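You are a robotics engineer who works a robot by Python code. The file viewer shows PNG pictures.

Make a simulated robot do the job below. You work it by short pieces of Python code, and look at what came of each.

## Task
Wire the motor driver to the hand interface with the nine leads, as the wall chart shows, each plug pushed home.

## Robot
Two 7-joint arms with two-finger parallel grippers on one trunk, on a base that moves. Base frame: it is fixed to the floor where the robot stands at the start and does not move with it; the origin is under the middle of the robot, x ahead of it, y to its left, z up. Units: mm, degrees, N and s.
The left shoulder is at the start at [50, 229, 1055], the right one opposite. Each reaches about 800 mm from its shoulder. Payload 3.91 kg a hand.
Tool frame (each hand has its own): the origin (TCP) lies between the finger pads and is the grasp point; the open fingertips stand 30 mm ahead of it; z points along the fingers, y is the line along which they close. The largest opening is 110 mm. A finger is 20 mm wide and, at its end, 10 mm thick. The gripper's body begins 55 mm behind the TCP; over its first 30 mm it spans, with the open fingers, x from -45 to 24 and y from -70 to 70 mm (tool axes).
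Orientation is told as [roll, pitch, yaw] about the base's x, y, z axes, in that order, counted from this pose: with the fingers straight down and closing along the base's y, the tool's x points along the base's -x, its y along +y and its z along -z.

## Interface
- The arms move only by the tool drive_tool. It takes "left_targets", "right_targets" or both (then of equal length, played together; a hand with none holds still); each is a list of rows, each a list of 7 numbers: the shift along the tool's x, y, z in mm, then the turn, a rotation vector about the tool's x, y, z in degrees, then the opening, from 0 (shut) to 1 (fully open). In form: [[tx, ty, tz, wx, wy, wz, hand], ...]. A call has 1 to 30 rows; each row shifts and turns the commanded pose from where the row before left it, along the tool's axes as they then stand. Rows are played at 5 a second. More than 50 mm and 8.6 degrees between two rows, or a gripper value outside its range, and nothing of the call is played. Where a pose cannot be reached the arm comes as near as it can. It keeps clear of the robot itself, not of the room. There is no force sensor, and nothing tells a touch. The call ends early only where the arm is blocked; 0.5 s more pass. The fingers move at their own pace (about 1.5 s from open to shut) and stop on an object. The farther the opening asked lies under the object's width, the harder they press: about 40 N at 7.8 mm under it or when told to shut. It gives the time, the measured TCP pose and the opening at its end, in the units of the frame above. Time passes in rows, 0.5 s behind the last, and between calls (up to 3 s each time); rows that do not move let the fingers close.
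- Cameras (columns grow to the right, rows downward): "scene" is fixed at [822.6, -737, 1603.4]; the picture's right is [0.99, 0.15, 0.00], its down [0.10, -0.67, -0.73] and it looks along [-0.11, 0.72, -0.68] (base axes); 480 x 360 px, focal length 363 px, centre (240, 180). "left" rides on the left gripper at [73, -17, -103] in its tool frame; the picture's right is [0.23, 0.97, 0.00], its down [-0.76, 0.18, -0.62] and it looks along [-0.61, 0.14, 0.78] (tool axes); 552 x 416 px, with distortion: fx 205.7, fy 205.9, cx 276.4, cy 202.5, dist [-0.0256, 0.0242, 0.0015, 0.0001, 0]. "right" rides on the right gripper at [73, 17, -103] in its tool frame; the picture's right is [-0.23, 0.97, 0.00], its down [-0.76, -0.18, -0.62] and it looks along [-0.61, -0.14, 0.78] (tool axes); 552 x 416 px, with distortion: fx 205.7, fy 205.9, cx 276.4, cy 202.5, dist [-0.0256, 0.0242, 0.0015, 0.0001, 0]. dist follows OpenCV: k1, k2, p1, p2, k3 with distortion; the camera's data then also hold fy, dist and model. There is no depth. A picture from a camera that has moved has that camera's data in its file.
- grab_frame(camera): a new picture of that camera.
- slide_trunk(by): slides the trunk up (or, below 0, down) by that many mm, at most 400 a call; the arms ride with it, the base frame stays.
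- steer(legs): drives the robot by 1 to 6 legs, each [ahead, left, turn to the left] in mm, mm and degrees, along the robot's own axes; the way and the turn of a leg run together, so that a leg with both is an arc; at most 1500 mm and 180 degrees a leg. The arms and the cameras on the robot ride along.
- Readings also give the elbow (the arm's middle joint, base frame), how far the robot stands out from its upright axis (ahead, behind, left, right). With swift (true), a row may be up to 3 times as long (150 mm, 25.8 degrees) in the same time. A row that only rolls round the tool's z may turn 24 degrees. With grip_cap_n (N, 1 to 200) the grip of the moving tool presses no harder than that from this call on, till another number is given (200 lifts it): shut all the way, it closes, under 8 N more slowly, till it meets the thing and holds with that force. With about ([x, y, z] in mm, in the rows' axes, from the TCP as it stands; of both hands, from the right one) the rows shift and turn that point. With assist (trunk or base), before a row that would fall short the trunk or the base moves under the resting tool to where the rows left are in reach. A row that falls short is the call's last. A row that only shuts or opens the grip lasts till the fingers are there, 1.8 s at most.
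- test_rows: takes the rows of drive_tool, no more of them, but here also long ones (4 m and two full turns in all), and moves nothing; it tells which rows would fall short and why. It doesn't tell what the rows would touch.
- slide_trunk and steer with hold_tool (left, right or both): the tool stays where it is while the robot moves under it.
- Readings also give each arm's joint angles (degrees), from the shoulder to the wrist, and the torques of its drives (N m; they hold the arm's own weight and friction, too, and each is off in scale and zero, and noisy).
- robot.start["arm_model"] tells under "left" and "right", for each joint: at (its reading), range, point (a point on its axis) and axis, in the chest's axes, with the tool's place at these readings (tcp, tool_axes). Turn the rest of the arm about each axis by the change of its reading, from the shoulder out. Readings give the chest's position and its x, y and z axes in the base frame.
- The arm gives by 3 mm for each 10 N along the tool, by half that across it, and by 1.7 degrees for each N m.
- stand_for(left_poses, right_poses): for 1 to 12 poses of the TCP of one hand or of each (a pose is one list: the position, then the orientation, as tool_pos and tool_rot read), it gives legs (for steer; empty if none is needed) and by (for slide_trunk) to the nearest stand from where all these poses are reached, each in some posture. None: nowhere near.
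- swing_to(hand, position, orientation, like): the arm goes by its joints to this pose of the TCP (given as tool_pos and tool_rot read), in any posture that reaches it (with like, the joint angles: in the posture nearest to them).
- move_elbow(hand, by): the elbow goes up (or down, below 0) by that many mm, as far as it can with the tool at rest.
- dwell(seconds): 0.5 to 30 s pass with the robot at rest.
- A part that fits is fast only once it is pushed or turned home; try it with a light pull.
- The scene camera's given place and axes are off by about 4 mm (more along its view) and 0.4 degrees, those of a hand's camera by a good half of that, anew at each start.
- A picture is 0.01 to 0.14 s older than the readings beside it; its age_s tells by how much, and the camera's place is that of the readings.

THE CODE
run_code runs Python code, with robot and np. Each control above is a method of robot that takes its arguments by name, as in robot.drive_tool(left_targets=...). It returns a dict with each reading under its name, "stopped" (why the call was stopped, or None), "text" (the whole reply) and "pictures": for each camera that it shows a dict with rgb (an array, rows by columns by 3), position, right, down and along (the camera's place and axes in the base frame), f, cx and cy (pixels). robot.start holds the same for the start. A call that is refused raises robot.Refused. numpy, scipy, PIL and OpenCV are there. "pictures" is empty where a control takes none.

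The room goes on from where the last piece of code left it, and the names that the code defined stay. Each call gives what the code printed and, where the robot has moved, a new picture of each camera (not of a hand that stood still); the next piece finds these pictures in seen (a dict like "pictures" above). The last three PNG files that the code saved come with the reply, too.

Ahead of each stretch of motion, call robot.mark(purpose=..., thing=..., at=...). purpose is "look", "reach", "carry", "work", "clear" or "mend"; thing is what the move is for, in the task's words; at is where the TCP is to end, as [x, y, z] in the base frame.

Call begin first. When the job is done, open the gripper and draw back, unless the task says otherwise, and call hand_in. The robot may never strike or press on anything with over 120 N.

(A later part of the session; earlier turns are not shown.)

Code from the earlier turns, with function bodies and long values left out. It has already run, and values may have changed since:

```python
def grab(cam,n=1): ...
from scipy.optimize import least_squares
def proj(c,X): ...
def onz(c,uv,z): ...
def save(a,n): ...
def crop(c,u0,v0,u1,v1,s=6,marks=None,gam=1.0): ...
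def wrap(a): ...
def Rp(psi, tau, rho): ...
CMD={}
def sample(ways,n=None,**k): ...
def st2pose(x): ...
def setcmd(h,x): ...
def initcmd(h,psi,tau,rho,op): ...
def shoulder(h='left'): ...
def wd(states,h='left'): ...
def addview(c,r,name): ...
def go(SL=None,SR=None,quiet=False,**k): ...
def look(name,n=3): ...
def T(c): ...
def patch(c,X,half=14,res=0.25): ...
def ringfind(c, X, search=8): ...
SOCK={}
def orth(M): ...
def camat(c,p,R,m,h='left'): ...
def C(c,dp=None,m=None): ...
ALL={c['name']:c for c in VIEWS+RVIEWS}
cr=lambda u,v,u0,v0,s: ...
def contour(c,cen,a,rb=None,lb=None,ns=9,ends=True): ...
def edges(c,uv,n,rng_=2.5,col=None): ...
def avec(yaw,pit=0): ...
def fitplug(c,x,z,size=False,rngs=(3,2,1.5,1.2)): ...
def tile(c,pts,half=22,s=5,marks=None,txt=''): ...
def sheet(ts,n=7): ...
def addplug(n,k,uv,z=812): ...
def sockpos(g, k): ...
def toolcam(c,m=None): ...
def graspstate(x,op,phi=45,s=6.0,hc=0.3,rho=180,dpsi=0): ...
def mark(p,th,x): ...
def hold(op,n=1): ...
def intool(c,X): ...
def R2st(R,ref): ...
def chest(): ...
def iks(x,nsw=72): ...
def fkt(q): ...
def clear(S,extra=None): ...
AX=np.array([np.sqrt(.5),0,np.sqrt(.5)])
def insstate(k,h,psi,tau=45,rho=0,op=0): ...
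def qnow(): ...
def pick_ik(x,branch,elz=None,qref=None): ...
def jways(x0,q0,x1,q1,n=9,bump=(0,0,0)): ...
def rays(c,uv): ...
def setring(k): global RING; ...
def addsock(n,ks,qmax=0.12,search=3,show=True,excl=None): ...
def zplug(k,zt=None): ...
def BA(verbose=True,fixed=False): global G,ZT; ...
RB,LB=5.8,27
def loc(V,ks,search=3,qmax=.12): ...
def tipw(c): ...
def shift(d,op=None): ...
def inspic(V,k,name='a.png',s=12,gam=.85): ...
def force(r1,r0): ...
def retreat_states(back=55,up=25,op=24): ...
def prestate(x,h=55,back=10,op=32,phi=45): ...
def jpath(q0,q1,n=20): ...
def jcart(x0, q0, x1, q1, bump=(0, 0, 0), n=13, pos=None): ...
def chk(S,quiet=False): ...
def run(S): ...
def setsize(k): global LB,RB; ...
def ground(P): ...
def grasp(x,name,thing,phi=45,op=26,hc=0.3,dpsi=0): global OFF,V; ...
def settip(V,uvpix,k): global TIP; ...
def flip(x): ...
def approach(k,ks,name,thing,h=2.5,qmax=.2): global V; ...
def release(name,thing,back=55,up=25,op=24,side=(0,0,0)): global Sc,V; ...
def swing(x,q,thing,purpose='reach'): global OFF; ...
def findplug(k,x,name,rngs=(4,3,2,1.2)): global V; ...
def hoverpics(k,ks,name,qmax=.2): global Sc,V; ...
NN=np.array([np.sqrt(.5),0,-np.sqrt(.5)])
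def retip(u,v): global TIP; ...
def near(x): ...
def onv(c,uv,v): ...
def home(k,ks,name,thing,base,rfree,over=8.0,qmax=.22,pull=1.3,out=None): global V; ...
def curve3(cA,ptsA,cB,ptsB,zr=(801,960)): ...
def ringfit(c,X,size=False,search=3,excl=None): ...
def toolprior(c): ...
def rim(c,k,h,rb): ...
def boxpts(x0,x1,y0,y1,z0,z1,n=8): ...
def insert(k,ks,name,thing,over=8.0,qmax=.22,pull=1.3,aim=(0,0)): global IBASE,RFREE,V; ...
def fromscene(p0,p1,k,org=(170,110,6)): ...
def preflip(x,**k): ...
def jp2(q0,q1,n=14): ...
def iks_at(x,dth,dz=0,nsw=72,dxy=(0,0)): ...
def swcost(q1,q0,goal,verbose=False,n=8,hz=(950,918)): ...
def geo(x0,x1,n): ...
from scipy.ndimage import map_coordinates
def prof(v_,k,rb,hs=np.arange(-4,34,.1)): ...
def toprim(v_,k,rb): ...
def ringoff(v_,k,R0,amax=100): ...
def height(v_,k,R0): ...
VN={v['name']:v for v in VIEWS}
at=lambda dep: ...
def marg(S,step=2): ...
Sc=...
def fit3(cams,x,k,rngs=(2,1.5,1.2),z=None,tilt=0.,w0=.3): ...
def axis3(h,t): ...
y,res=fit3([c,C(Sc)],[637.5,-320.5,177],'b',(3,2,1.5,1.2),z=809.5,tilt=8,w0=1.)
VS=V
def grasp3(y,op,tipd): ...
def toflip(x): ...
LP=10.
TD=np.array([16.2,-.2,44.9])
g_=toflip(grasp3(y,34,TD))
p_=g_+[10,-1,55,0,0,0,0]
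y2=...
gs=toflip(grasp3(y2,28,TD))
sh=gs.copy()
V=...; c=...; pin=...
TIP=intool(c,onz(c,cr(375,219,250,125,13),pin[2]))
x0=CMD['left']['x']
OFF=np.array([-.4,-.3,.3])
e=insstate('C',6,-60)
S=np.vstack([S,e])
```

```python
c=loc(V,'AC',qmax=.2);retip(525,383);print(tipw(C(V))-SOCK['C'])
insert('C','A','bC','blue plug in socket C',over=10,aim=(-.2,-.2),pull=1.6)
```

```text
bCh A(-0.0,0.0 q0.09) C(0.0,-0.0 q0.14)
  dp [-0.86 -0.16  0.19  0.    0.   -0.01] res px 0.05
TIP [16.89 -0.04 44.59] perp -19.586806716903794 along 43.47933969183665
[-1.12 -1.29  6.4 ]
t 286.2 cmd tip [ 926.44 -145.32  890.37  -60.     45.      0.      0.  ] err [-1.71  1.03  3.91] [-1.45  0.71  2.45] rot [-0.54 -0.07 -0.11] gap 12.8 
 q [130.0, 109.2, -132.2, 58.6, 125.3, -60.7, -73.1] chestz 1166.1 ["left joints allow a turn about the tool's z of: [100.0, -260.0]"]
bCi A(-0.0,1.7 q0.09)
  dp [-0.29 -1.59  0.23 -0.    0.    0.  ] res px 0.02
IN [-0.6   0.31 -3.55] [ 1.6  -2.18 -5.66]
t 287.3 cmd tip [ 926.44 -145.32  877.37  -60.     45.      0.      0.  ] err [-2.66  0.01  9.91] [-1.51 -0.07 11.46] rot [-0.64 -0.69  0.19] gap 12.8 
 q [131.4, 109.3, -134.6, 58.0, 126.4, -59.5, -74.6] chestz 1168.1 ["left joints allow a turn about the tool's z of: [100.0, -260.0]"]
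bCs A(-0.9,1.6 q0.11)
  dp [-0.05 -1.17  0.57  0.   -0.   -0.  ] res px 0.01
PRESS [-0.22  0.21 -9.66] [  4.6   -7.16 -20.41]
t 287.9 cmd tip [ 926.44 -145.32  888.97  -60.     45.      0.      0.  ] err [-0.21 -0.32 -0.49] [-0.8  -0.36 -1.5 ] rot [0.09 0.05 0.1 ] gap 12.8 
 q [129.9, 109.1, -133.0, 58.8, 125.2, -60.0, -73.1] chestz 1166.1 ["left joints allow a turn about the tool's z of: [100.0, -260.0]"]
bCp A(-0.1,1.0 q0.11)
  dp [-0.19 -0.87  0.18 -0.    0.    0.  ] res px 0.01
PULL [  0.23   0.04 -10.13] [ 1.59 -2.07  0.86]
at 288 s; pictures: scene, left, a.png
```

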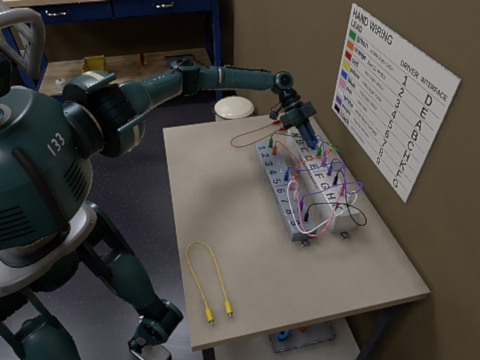

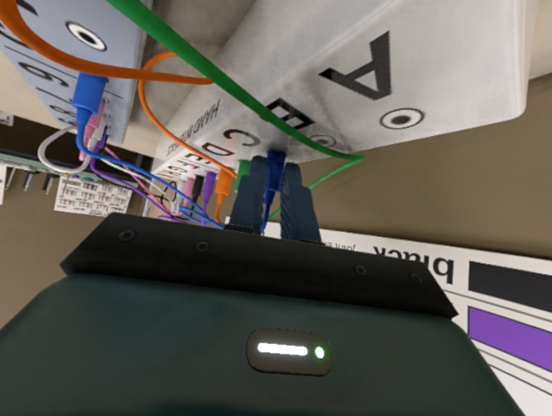

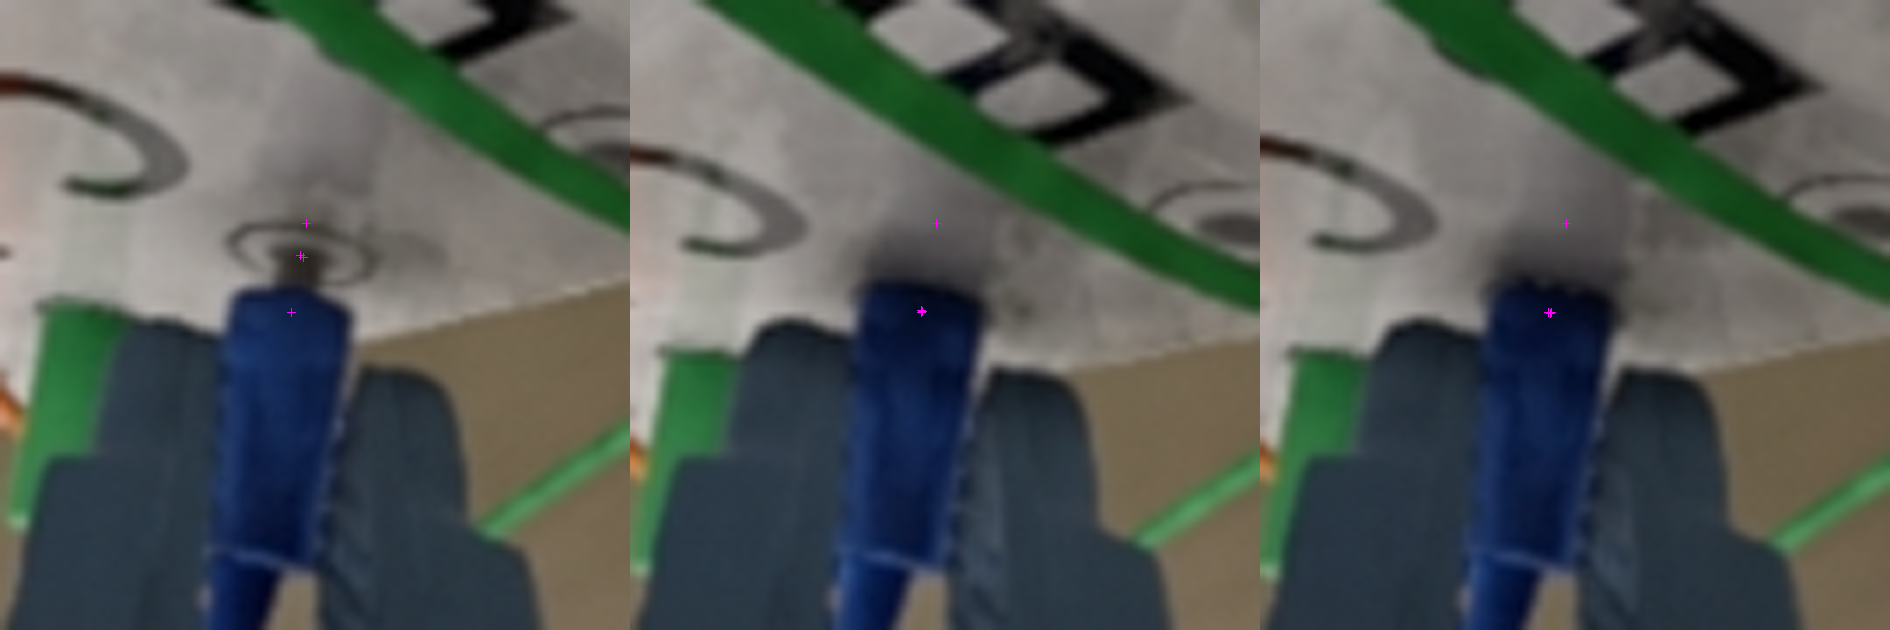

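```python
def greenness(im): return im[...,1]-.5*(im[...,0]+im[...,2])
def fitstrand(views,p0,us=np.arange(890,946,4.),fn=greenness,rngs=(6,4,3),u0=924):
    p=np.array(p0,float)
    cur=lambda p,us:np.c_[us,p[0]+p[1]*(us-u0)+p[2]*(us-u0)**2/100,p[3]+p[4]*(us-u0)+p[5]*(us-u0)**2/100]
    for rg in rngs:
        T_=[]
        for v_ in views:
            c=C(v_);im=fn(v_['rgbf']);uv=proj(c,cur(p,us));t=proj(c,cur(p,us+.5))-uv;n=np.c_[t[:,1],-t[:,0]];n/=np.linalg.norm(n,axis=1)[:,None]
            k=1 if 'r' in v_ else .55;s=np.arange(-rg*k*1.6,rg*k*1.6+.01,.25);tg=[];w=[]
            for a,m in zip(uv,n):
                g=map_coordinates(im,[a[1]+s*m[1],a[0]+s*m[0]],order=1);g=np.maximum(g-g.min()-.35*(g.max()-g.min()),0);tg.append(a+m*(s@g/(g.sum()+1e-9)));w.append(float(g.max()>3))
            T_.append((c,np.array(tg),n,np.array(w)))
        r=least_squares(lambda p:np.concatenate([w*((proj(c,cur(p,us))-tg)*n).sum(1) for c,tg,n,w in T_]+[p[[2,5]]*.5]),p,loss='soft_l1',f_scale=.3);p=r.x
    return p,np.median(np.abs(r.fun))
Vn=look('bCp2',3);loc(Vn,'A',qmax=.2);Sn=grab('scene',4)
p0=[-97,-.17,0,884,-.22,0]
print(fitstrand([Vn,VN['gDr'] if 'gDr' in VN else ALL['gDr'],ALL['bCh']],p0))
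print(fitstrand([Vn,Sn],p0,us=np.arange(885,912,3.)))
print(fitstrand([ALL['gDr'],Sc],p0))
save(crop(Sn,265,120,345,165,18,proj(C(Sn),[SOCK[k] for k in 'ABC']),.8),'a.png')
```

```text
bCp2 A(-0.1,1.0 q0.11)
  dp [-0.19 -0.87  0.18 -0.    0.    0.  ] res px 0.01
(array([-96.72,  -0.13,   0.14, 883.43,  -0.2 ,  -0.17]), np.float64(0.08917951664496518))
(array([-781.42,   -1.91,   -0.  , 1948.82,    3.59,   -0.  ]), np.float64(0.0))
(array([-99.79,  -0.37,   0.13, 878.39,  -0.57,  -0.04]), np.float64(0.04500101362044959))
at 288 s; pictures: a.png
```

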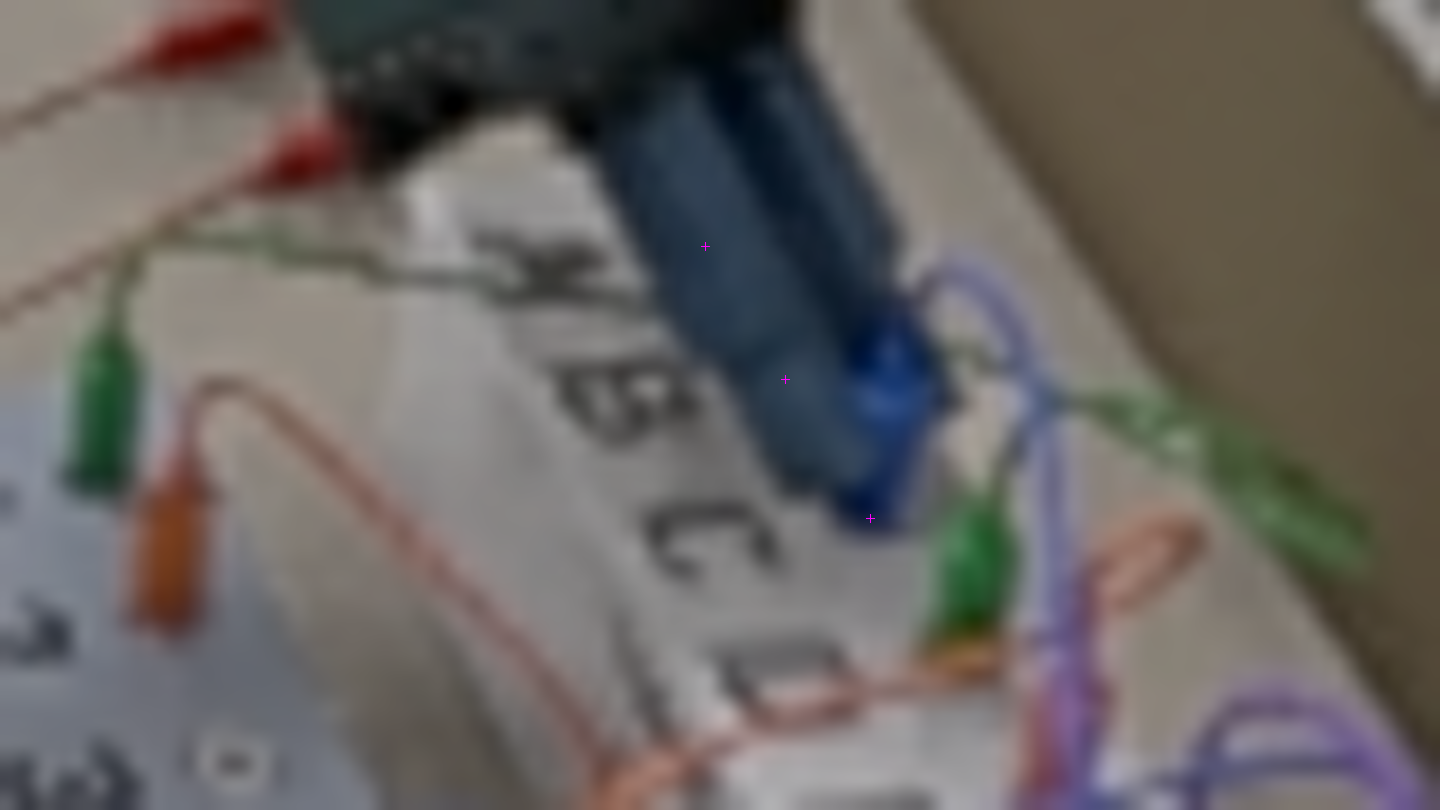

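```python
x0=CMD['left']['x'].copy();b_=-avec(x0[3]);a=x0.copy();a[6]=24
s1=a.copy();s1[:3]+=18*b_;s1[2]=886.2
s2=s1.copy();s2[:3]+=[2,14,0];s2[2]=884.9
s3=s2.copy();s3[:3]+=[2,14,0]
s4=s3.copy();s4[:3]+=[1,12,0]
s5=s4.copy();s5[:3]+=[-2,2,22];s6=s5.copy();s6[:3]+=[-10,2,36];s6[6]=32;s7=s6.copy();s7[:3]+=[-14,-8,24]
S=np.array([a,s1,s2,s3,s4,s5,s6,s7]);print(clear(S))
if chk(S):
    mark('clear','blue plug in socket C',s1);go(S[:2],quiet=True) if False else None
    mark('work','green lead, pushed off socket B',s4);go(S)
    V=look('bCr',3);ALL['bCr']=V;c=loc(V,'AB',qmax=.2);Sc=grab('scene',4)
    save(crop(V,150,0,440,200,5),'a.png');save(crop(Sc,265,120,345,165,18,proj(C(Sc),[SOCK[k] for k in 'ABC']),.8),'b.png')
```

```text
[6, 3, 2, 2, 2, 24, 60, 84]
8 rows; every row is in reach
t 290.3 cmd tip [896.44 -93.73 966.9  -60.    45.     0.    32.  ] err [-1.73 -0.51  0.49] [-1.05  0.6  -1.48] rot [0.09 0.05 0.2 ] gap 31.4 
 q [116.8, 115.0, -105.5, 63.5, 116.9, -73.5, -67.7] chestz 1166.3 ["left joints allow a turn about the tool's z of: [100.0, -250.0]"]
bCr A(0.1,0.0 q0.10) B(0.1,0.1 q0.05)
  dp [-0.12  0.    0.06 -0.    0.   -0.  ] res px 0.02
at 290 s; pictures: scene, left, a.png, b.png
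```

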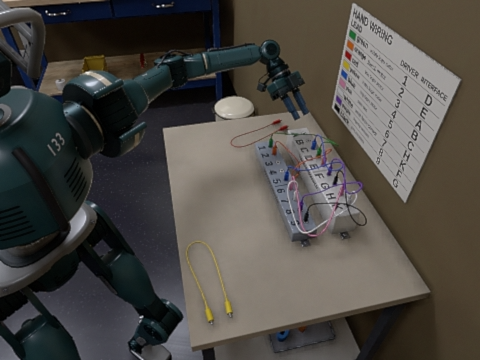

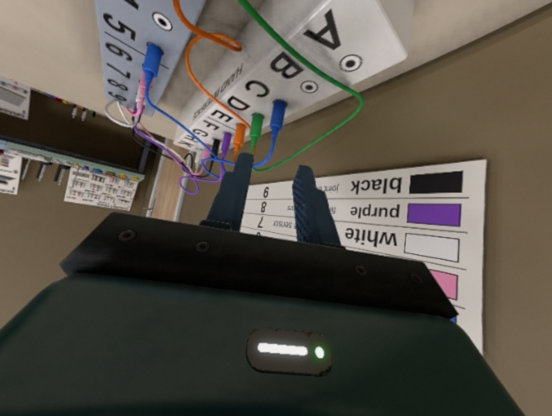

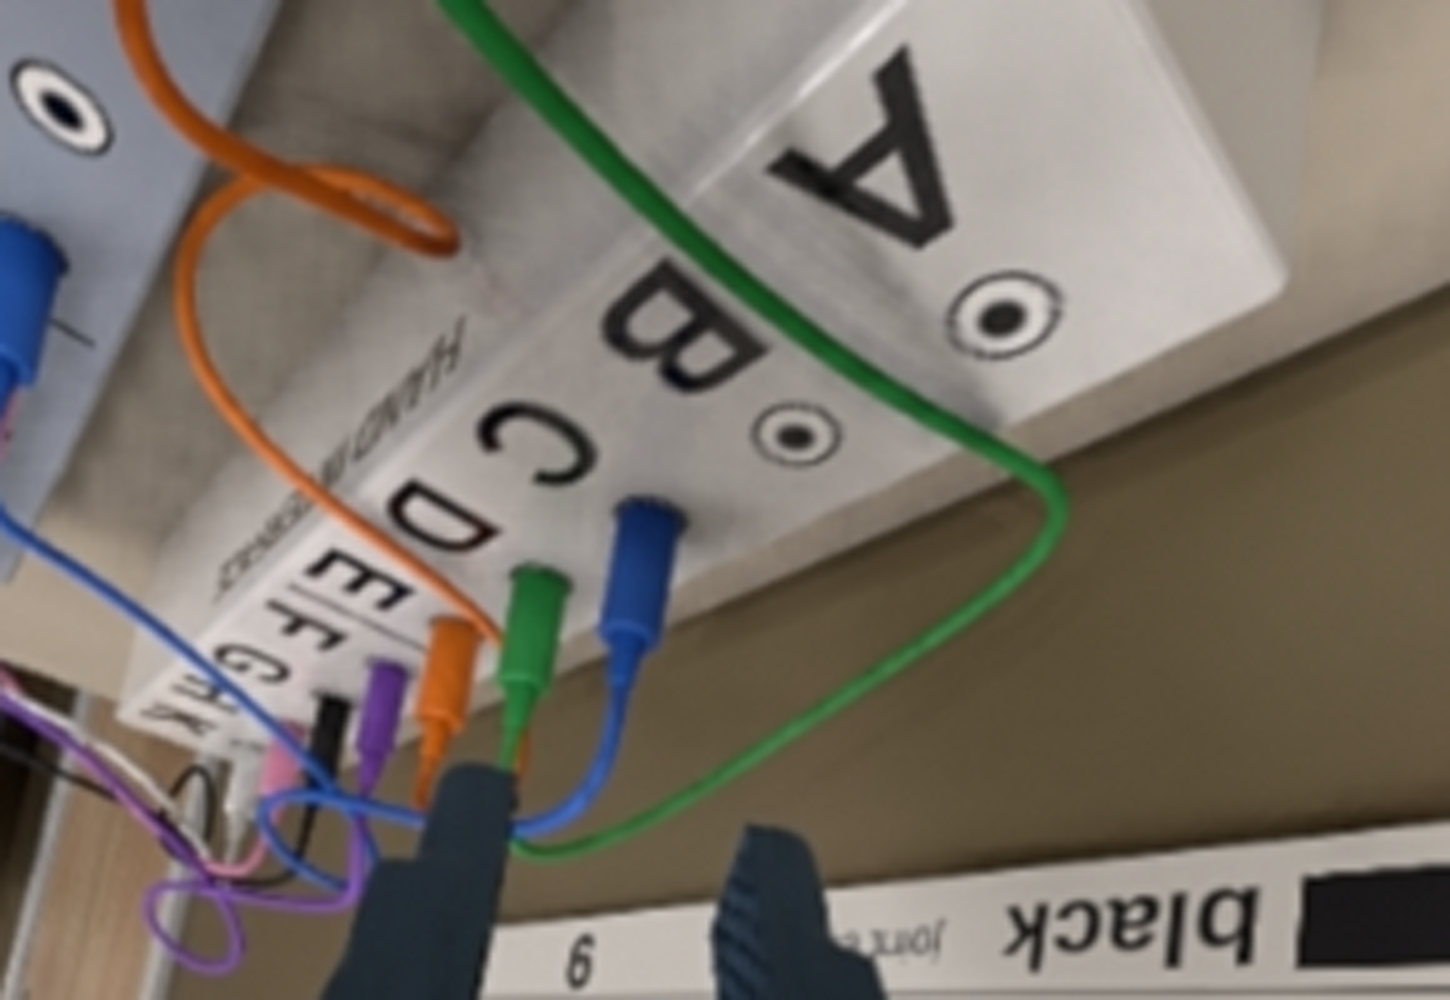

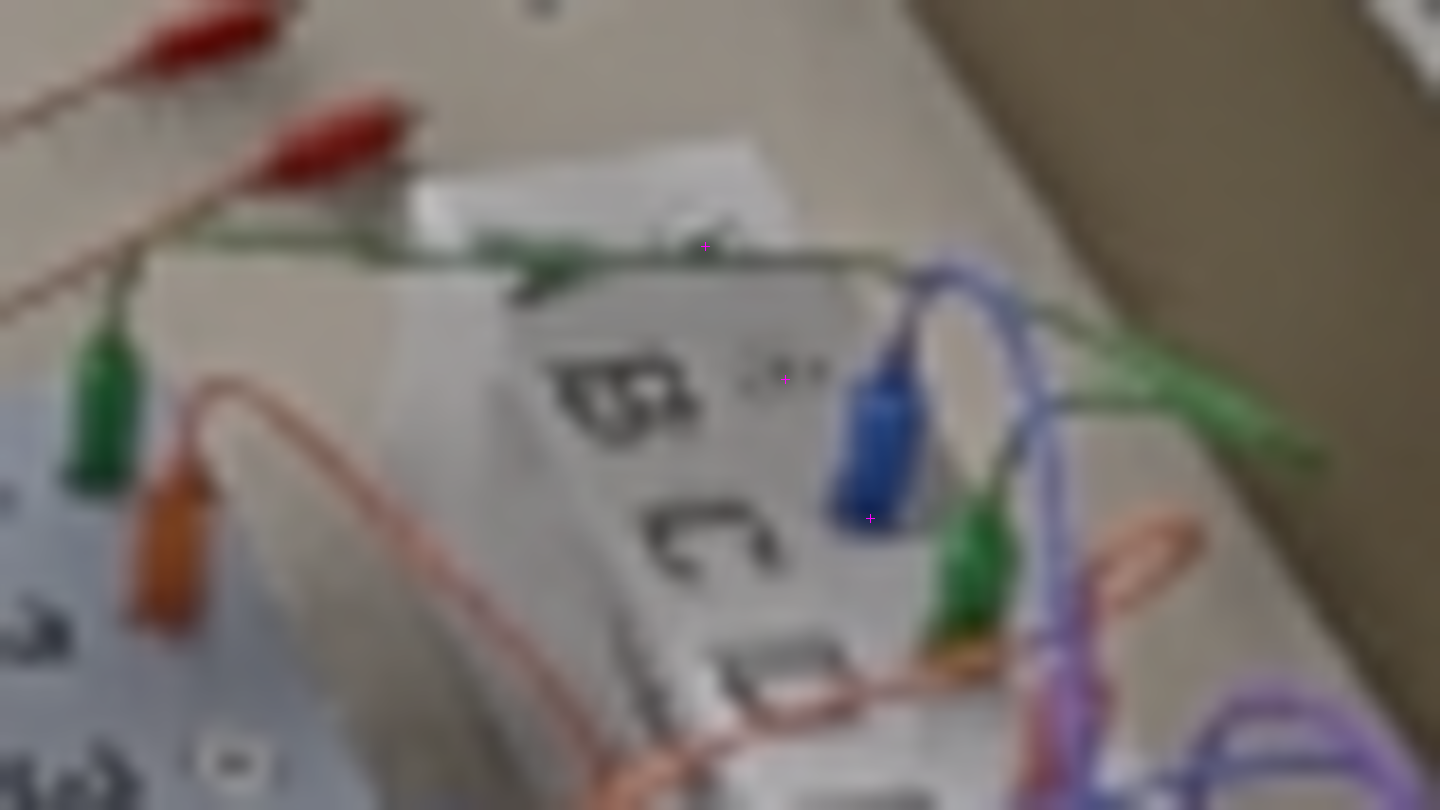

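```python
cs=C(Sc);hp=[cr(*p,150,0,5) for p in [(700,250),(780,318),(860,375),(940,424),(1000,455)]]
sp=[cr(*p,265,120,18) for p in [(200,238),(330,243),(450,252),(600,260),(740,262),(860,263),(930,275)]]
o_=curve3(c,hp,cs,sp,(860,1050));print([(k,toprim(V,k,6.8)) for k in 'CDE'])
setsize('y');v_=ALL['u2pre'];cy=C(v_)
for nm,x in (('y0',[554,-581,-84]),('y1',[512,-585,-84])):print(nm,fitplug(cy,x,zplug('y'),False,(4,3,2,1.2)))
xy0=np.array([554,-581,-84.])
for x in (graspstate(xy0,28),prestate(xy0),graspstate(np.array([512,-585,-84.]),28)):
    o=iks(x,36);print(x);print(o[:,[0,1,2,3,4,5,6,9,10]].round().astype(int) if o is not None and len(o) else None)
```

```text
[290.  50.] [[877, -75, 891]]
[306.  63.] [[894, -77, 888]]
[322.  75.] [[912, -77, 885]]
[338.  84.] [[932, -77, 882]]
[350.  91.] [[948, -75, 878]]
[('C', (np.float64(27.3), np.float64(28.3), np.float64(16.0))), ('D', (np.float64(27.3), np.float64(28.2), np.float64(14.0))), ('E', (np.float64(26.2), np.float64(27.2), np.float64(12.0)))]
y0 (array([ 557.57, -576.47,  -88.73]), np.float64(0.13561002831285787), np.float64(33.06970381314274))
y1 (array([ 512.23, -583.83,  -83.78]), np.float64(0.09708856484713481), np.float64(32.307835111049314))
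[ 554.51 -581.77  807.98  -84.     45.    180.     28.  ]
[[  -2   43  -27  127 -149   54    8 -232   15]
 [   5   51  -37  127 -151   49   18 -203   13]
 [  15   57  -50  127 -154   45   29 -171   10]
 [  30   62  -68  127 -159   42   41 -138    5]
 [  -2   43  -27  127   31  -54 -172 -232    0]
 [   5   51  -37  127   29  -49 -162 -203   10]
 [  15   57  -50  127   26  -45 -151 -171   17]
 [  30   62  -68  127   21  -42 -139 -138   17]
 [  49   64  -90  127   15  -39 -125 -103   17]
 [  68   62 -111  127    8  -37 -111  -68   17]
 [  83   57 -129  127    0  -36  -96  -35   17]
 [  93   51 -142  127   -8  -37  -81   -4    5]]
[ 553.47 -571.82  862.98  -84.     45.    180.     32.  ]
[[  -1   46  -22  135 -144   63   11 -222    9]
 [   5   54  -31  135 -145   57   20 -188    9]
 [  16   61  -44  135 -147   52   29 -151    9]
 [  33   67  -63  135 -151   47   40 -112    9]
 [  56   69  -89  135 -155   43   51  -72    9]
 [  80   67 -116  135 -162   39   65  -33    2]
 [  -1   46  -22  135   36  -63 -169 -222    3]
 [   5   54  -31  135   35  -57 -160 -188    9]
 [  16   61  -44  135   33  -52 -151 -151    9]
 [  33   67  -63  135   29  -47 -140 -112    9]
 [  56   69  -89  135   25  -43 -129  -72    9]
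 [  80   67 -116  135   18  -39 -115  -33    9]
 [  97   62 -135  135   10  -37 -101    6    9]]
[ 512.51 -585.77  807.98  -84.     45.    180.     28.  ]
[[  -3   41  -33  130 -159   57   15 -242    5]
 [   5   48  -43  130 -161   54   25 -216    3]
 [  16   54  -56  130 -164   51   36 -187    0]
 [  -3   41  -33  130   21  -57 -165 -242    7]
 [   5   48  -43  130   19  -54 -155 -216   14]
 [  16   54  -56  130   16  -51 -144 -187   14]
 [  30   58  -73  130   13  -49 -132 -155   14]
 [  47   59  -91  130    8  -47 -120 -121   14]
 [  64   57 -110  130    4  -46 -107  -88   14]
 [  78   53 -126  130   -1  -46  -94  -55   14]
 [  88   47 -138  130   -6  -46  -81  -23    9]]
at 290 s; pictures: none, as the robot has not moved
```

```python
setsize('y');print(fitplug(cy,[554.5,-580.5,-84],zplug('y'),False,(2,1.5,1.2)),fitplug(C(Sc),[554.5,-580.5,-84],zplug('y'),False,(2,1.5,1.2)))
OFF=np.array([-.5,.2,0]);xy0=np.array([554.5,-580.5,-85.]);p_=prestate(xy0,op=34,h=48);x0=CMD['left']['x']
S=sample([x0,[835,-195,1012,-62,45,28,33],[730,-380,985,-70,45,95,34],[620,-535,905,-80,45,158,34],p_]);print(clear(S),wd(S));ok=chk(np.vstack([S,p_+[1,-10,-48,0,0,0,0]]))
```

```text
(array([ 557.2 , -582.03,  -88.7 ]), np.float64(0.23847552525779347), np.float64(21.328391595631047)) (array([ 557.43, -578.33,  -89.09]), np.float64(0.15201147711771956), np.float64(34.25569613071583))
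[104, 121, 157, 158, 156, 153, 150, 147, 143, 167, 164, 171, 165, 158, 151, 142, 133, 123, 112, 101, 90, 78, 63, 48] [508 479 452 429 409 391 375 360 346 334 322 310 300 291 284 279 276 274 273 272 273 273 274 276]
25 rows; every row is in reach
at 290 s; pictures: scene
```

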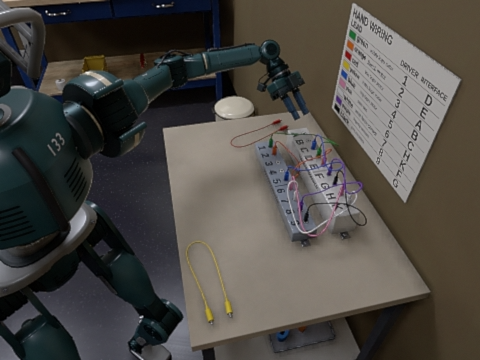

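```python
xy0=np.array([557.5,-577.2,-88.8]);p_=prestate(xy0,op=34,h=48)
S=sample([x0,[835,-195,1012,-62,45,28,33],[730,-380,985,-71,45,95,34],[622,-532,905,-83,45,158,34],p_])
if chk(np.vstack([S,p_+[0,-10,-48,0,0,0,0]])):
    mark('reach','first plug of the yellow lead',p_);go(S);xy0=findplug('y',xy0,'y1pre',(5,4,3,2,1.2))
```

```text
26 rows; every row is in reach
t 295.8 cmd tip [ 557.81 -568.47  856.28  -88.8    45.    180.     34.  ] err [-2.08 -0.58  1.01] [-1.74 -1.17  0.66] rot [-0.3  -0.08 -0.03] gap 33.7 
 q [84.5, 67.9, -121.2, 132.6, 19.5, -31.9, -119.8] chestz 1166.5 ["left joints allow a turn about the tool's z of: [80.0, -360.0]"]
[ 557.04 -577.28  -89.75] 0.10902502116364661 sized [ 557.04 -577.43  -89.83    6.69   25.94] 0.019346575232019256 off [-2.15  0.3   0.53]
at 296 s; pictures: scene, left, a.png
```

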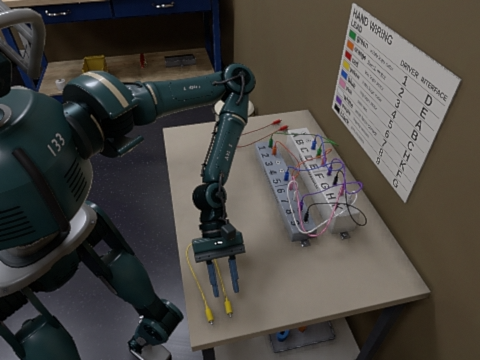

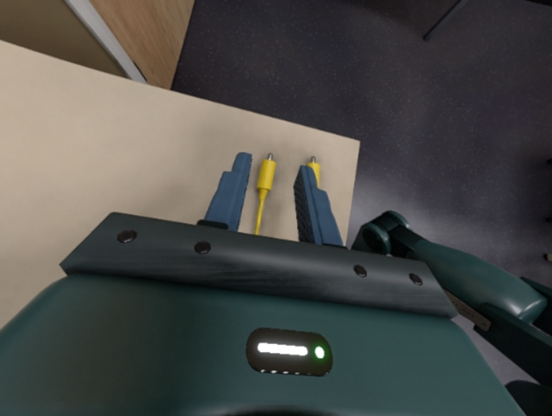

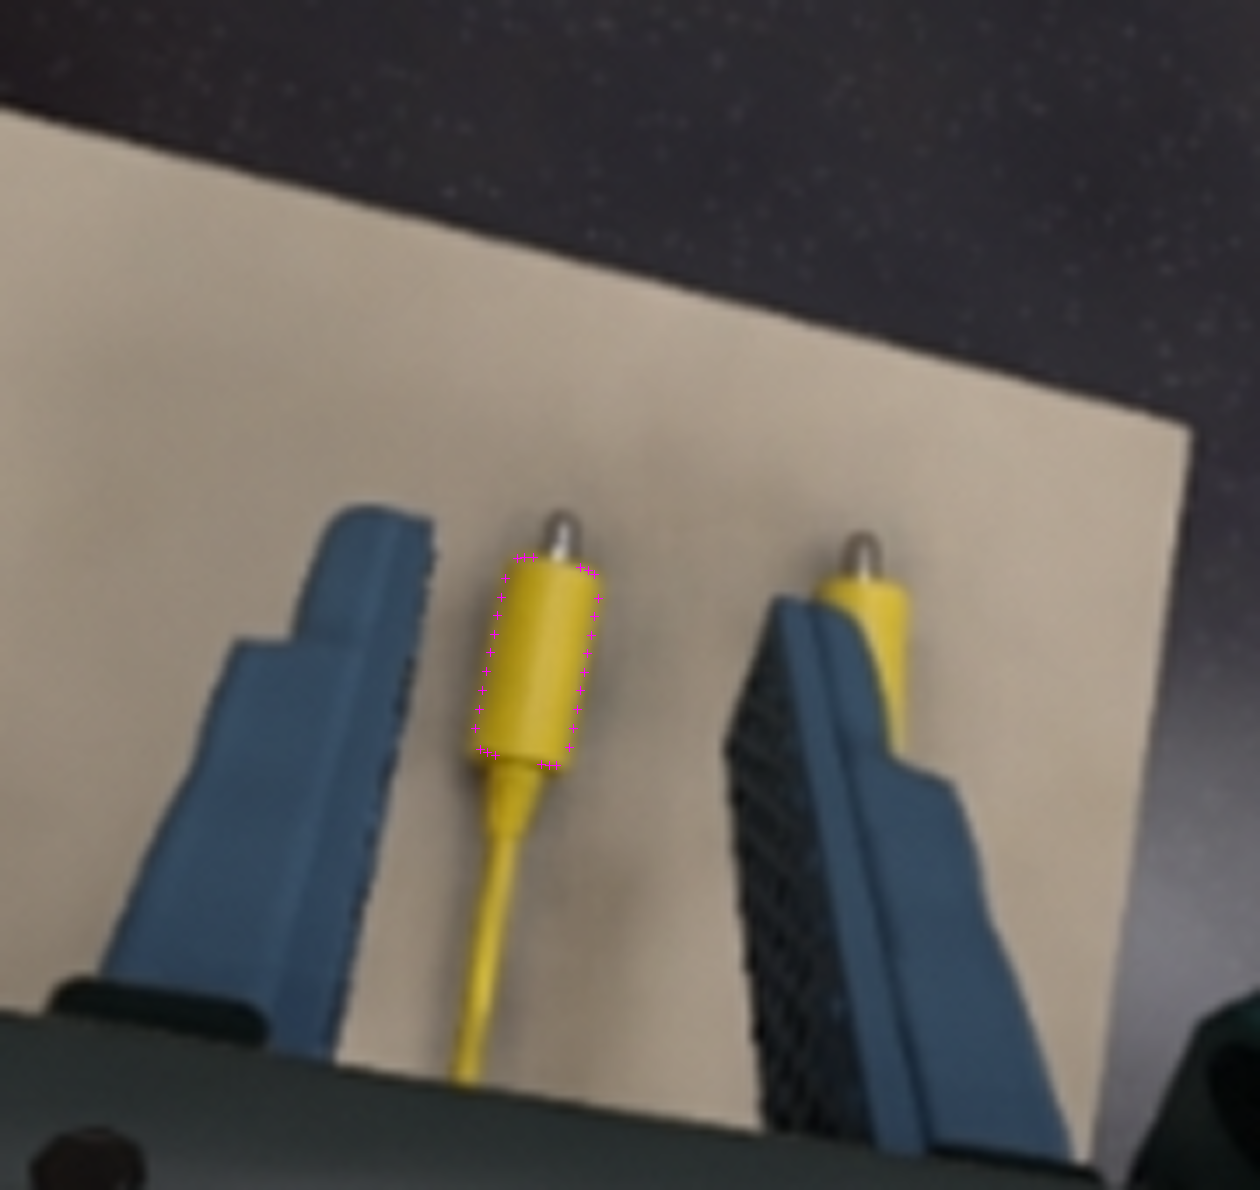

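```python
LP=10.;TIP=np.array([15.3,-.2,45.8]);xy0=np.array([557.04,-576.9,-89.8])
grasp(xy0,'y1g','first plug of the yellow lead',op=28,hc=0.0)
```

```text
5 rows; every row is in reach
t 297.7 cmd tip [ 559.19 -578.27  807.45  -89.8    45.    180.      0.  ] err [-0.49 -1.59 -1.76] [-0.66 -2.65  0.98] rot [-0.4  -0.14  0.14] gap 12.1 
 q [74.6, 62.8, -118.1, 124.5, 9.5, -28.8, -114.1] chestz 1166.5 ["left joints allow a turn about the tool's z of: [90.0, -360.0]"]
off [-0.99 -1.36 -1.29]
at 298 s; pictures: scene, left, a.png
```

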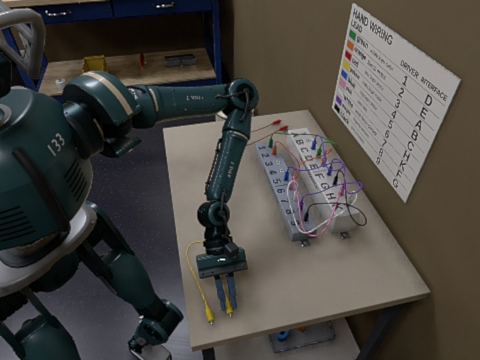

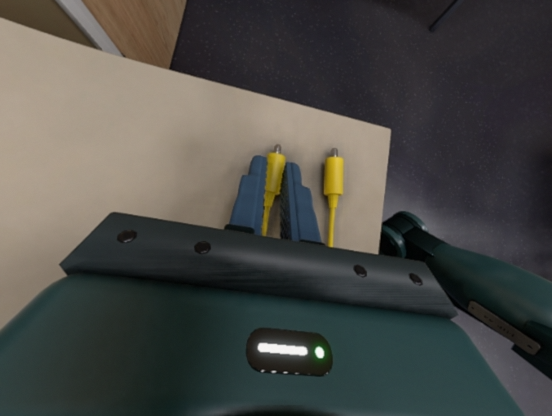

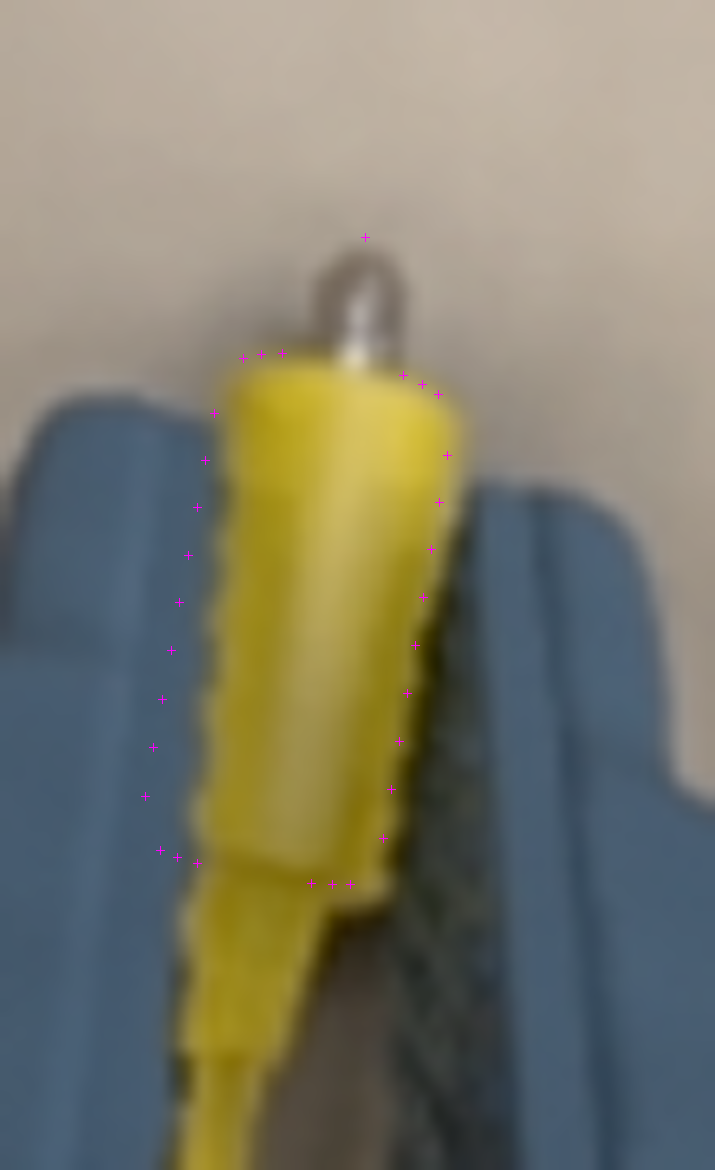

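```python
V['dp']=np.array([0,0,.9,0,0,0]);settip(V,cr(368,248,250,125,13),'y');print(NN@TIP)
x0=CMD['left']['x'];OFF=np.array([-.7,-.8,.4]);e=insstate('4',6,-35);print(e)
S=sample([x0,x0+[14,2,45,2,0,-4,0],[650,-500,925,-78,45,138,0],[725,-350,965,-60,45,68,0],[785,-225,965,-42,45,12,0],e+[-2,-2,50,0,0,0,0],e+[0,0,10,0,0,0,0]],vmax=36);S=np.vstack([S,e]);print(clear(S,TIP),wd(S),marg(S))
if chk(S):
    mark('carry','first plug of the yellow lead to socket 4',e);run(S);hoverpics('4','34','y4h')
```

```text
TIP [15.12  0.05 44.75]
-20.95164776553459
[ 810.33 -186.01  867.03  -35.     45.      0.      0.  ]
[33, 60, 76, 87, 96, 104, 110, 116, 121, 127, 132, 137, 141, 145, 147, 148, 148, 148, 147, 130, 106, 105, 104, 104, 103, 100, 82, 51, 15, 5] [302 291 284 280 277 275 274 272 271 270 270 270 271 273 275 279 283 287 292 297 302 308 314 321 328 337 348 363 376 380] [15, 11, 10, 9, 9, 8, 9, 10, 11, 13, 15, 18, 16, 18, 26]
30 rows; every row is in reach
t 304.1 cmd tip [ 810.33 -186.01  867.03  -35.     45.      0.      0.  ] err [-2.33 -0.87 -1.14] [-2.24 -0.08 -0.81] rot [-0.23 -0.33  0.4 ] gap 12.0 
 q [111.6, 135.0, -122.8, 111.3, 75.4, -35.0, -8.1] chestz 1165.4 ["left joints allow a turn about the tool's z of: [350.0, -190.0]"]
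y4h 3(0.4,0.3 q0.09) 4(0.4,0.1 q0.17)
  dp [ 0.17 -0.42 -0.29 -0.   -0.    0.  ] res px 0.05
tip-socket [-1.24 -0.1   4.66] off [-2.26 -0.84 -1.09]
at 304 s; pictures: scene, left, a.png, b.png
```

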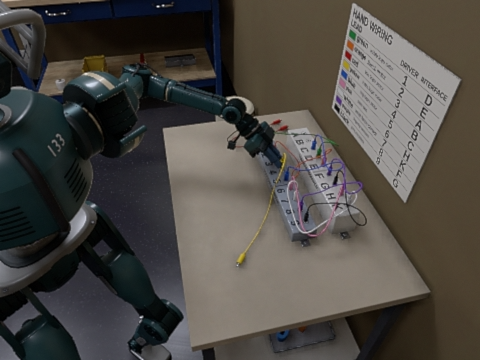

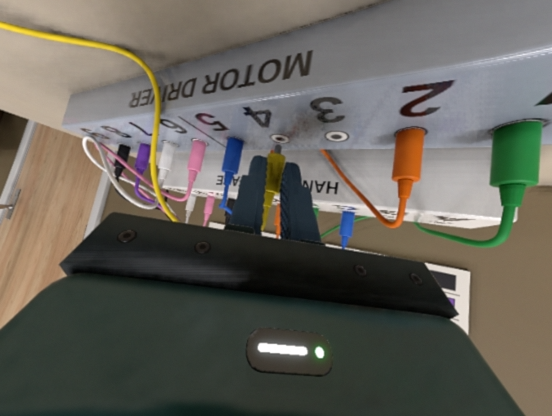

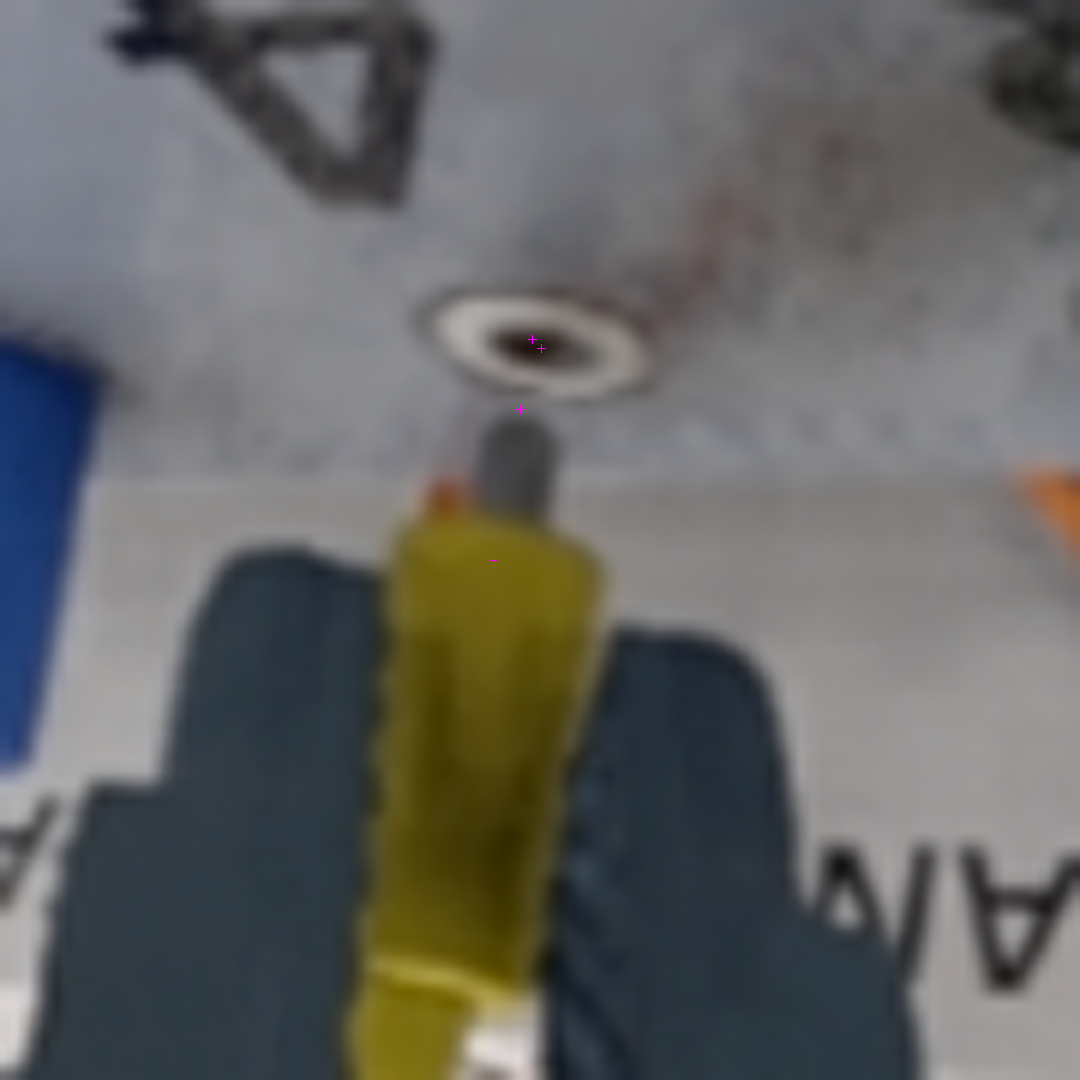

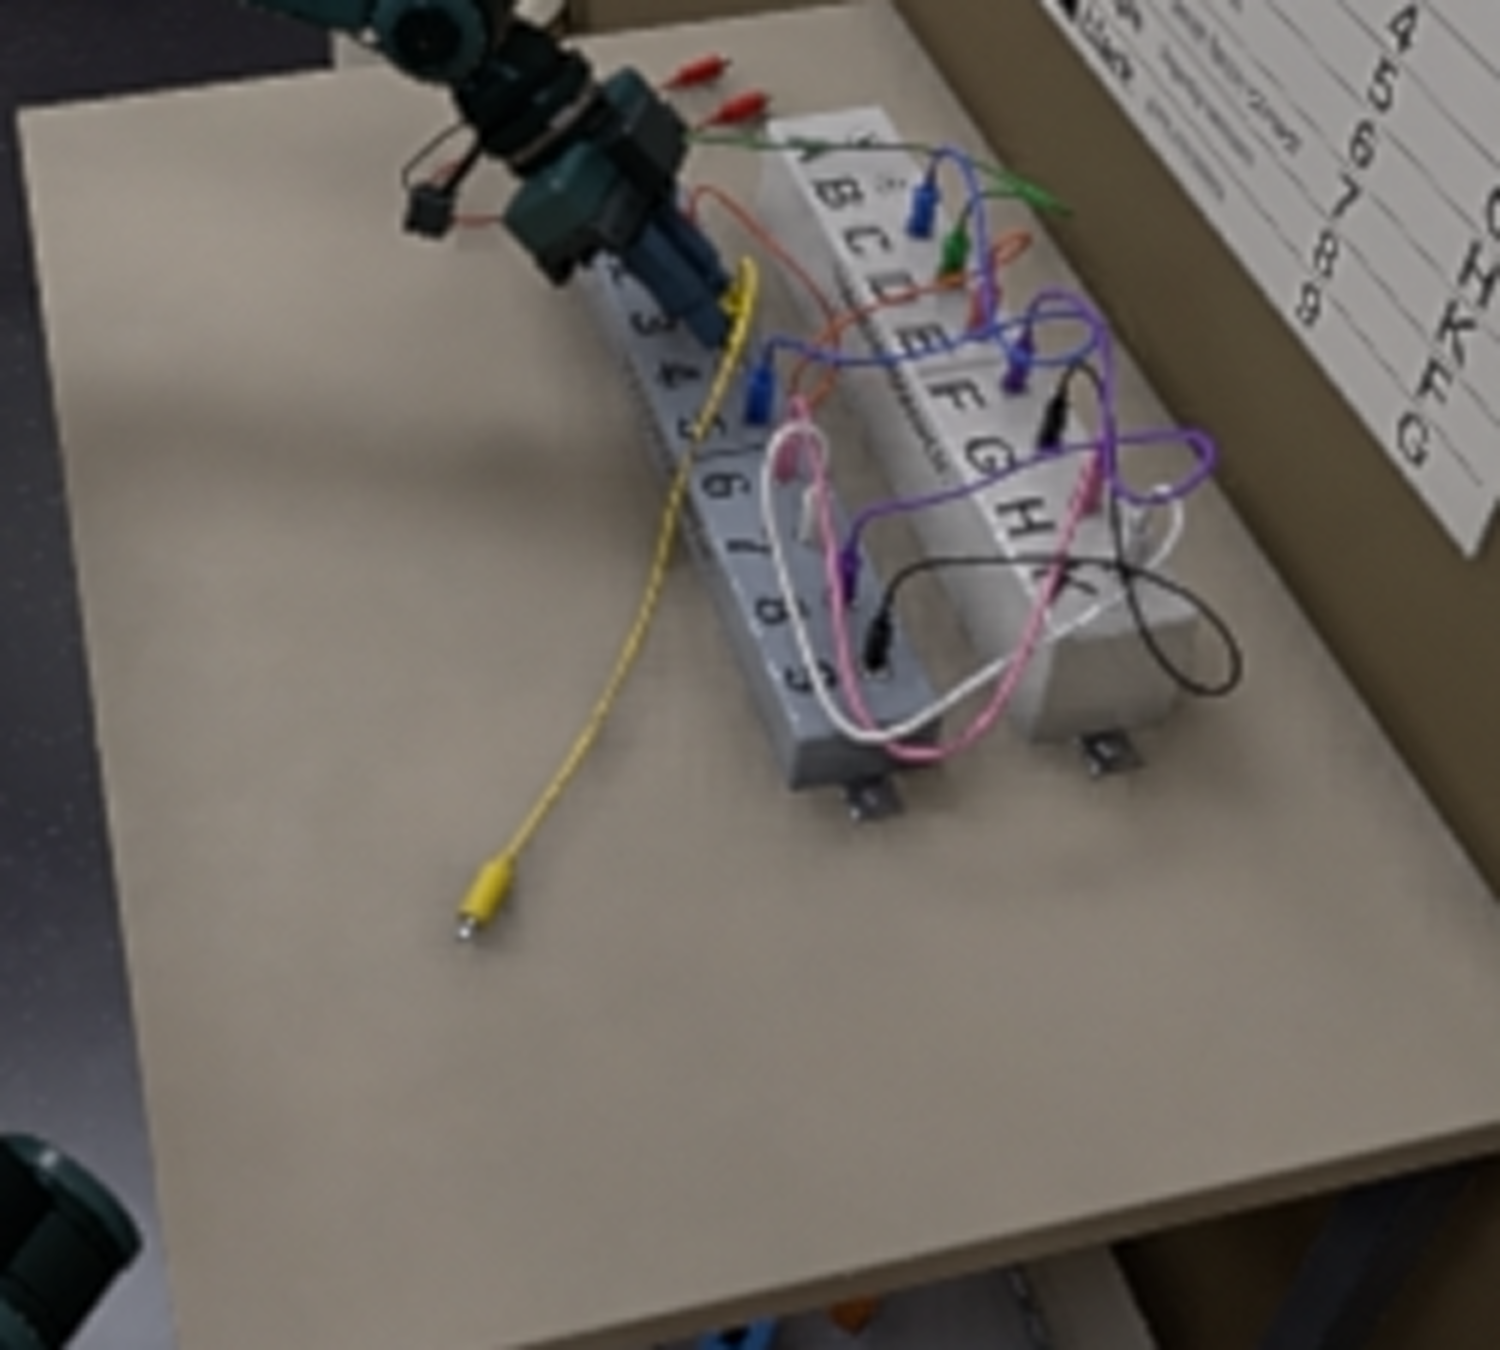

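```python
retip(521,410);print(tipw(C(V))-SOCK['4'])
insert('4','3','y4','yellow plug in socket 4',over=9.5,aim=(-.1,0),pull=1.6)
```

```text
TIP [15.08  0.14 44.71] perp -20.951647765534624 along 42.281228352266275
[-1.18 -0.02  4.71]
t 305.3 cmd tip [ 811.42 -185.99  855.32  -35.     45.      0.      0.  ] err [-2.32 -0.58  2.37] [-2.07 -0.17  2.44] rot [-0.4  -0.57  0.3 ] gap 12.0 
 q [112.1, 134.6, -124.7, 110.2, 75.0, -33.2, -8.4] chestz 1165.5 ["left joints allow a turn about the tool's z of: [350.0, -190.0]"]
y4i 3(-0.3,0.8 q0.11)
  dp [-0.06 -0.66  0.17 -0.   -0.   -0.  ] res px 0.02
IN [-0.32 -0.35 -3.44] [ 2.18 -0.95 -5.7 ]
t 306.3 cmd tip [ 811.42 -185.99  842.82  -35.     45.      0.      0.  ] err [-1.76 -1.34  8.47] [-3.25 -1.9   8.21] rot [-0.69 -1.11  0.37] gap 12.0 
 q [113.2, 134.7, -126.5, 109.3, 74.8, -32.0, -9.4] chestz 1166.0 ["left joints allow a turn about the tool's z of: [350.0, -190.0]"]
y4s 3(0.3,0.4 q0.13)
  dp [-0.12 -0.41 -0.08 -0.    0.   -0.  ] res px 0.01
PRESS [ 0.06 -0.42 -9.63] [ 10.55  -6.55 -22.22]
t 307.0 cmd tip [ 811.42 -185.99  853.92  -35.     45.      0.      0.  ] err [-1.61  0.11 -2.03] [-1.92 -1.83 -3.21] rot [-0.23  0.04  0.19] gap 12.0 
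 q [112.4, 134.2, -125.6, 109.6, 75.1, -33.2, -8.6] chestz 1164.8 ["left joints allow a turn about the tool's z of: [350.0, -190.0]"]
y4p 3(0.3,0.5 q0.14)
  dp [-0.14 -0.51 -0.06 -0.    0.   -0.  ] res px 0.01
PULL [ 0.11 -0.44 -9.72] [ 2.37 -0.74  2.69]
at 307 s; pictures: scene, left, a.png
```

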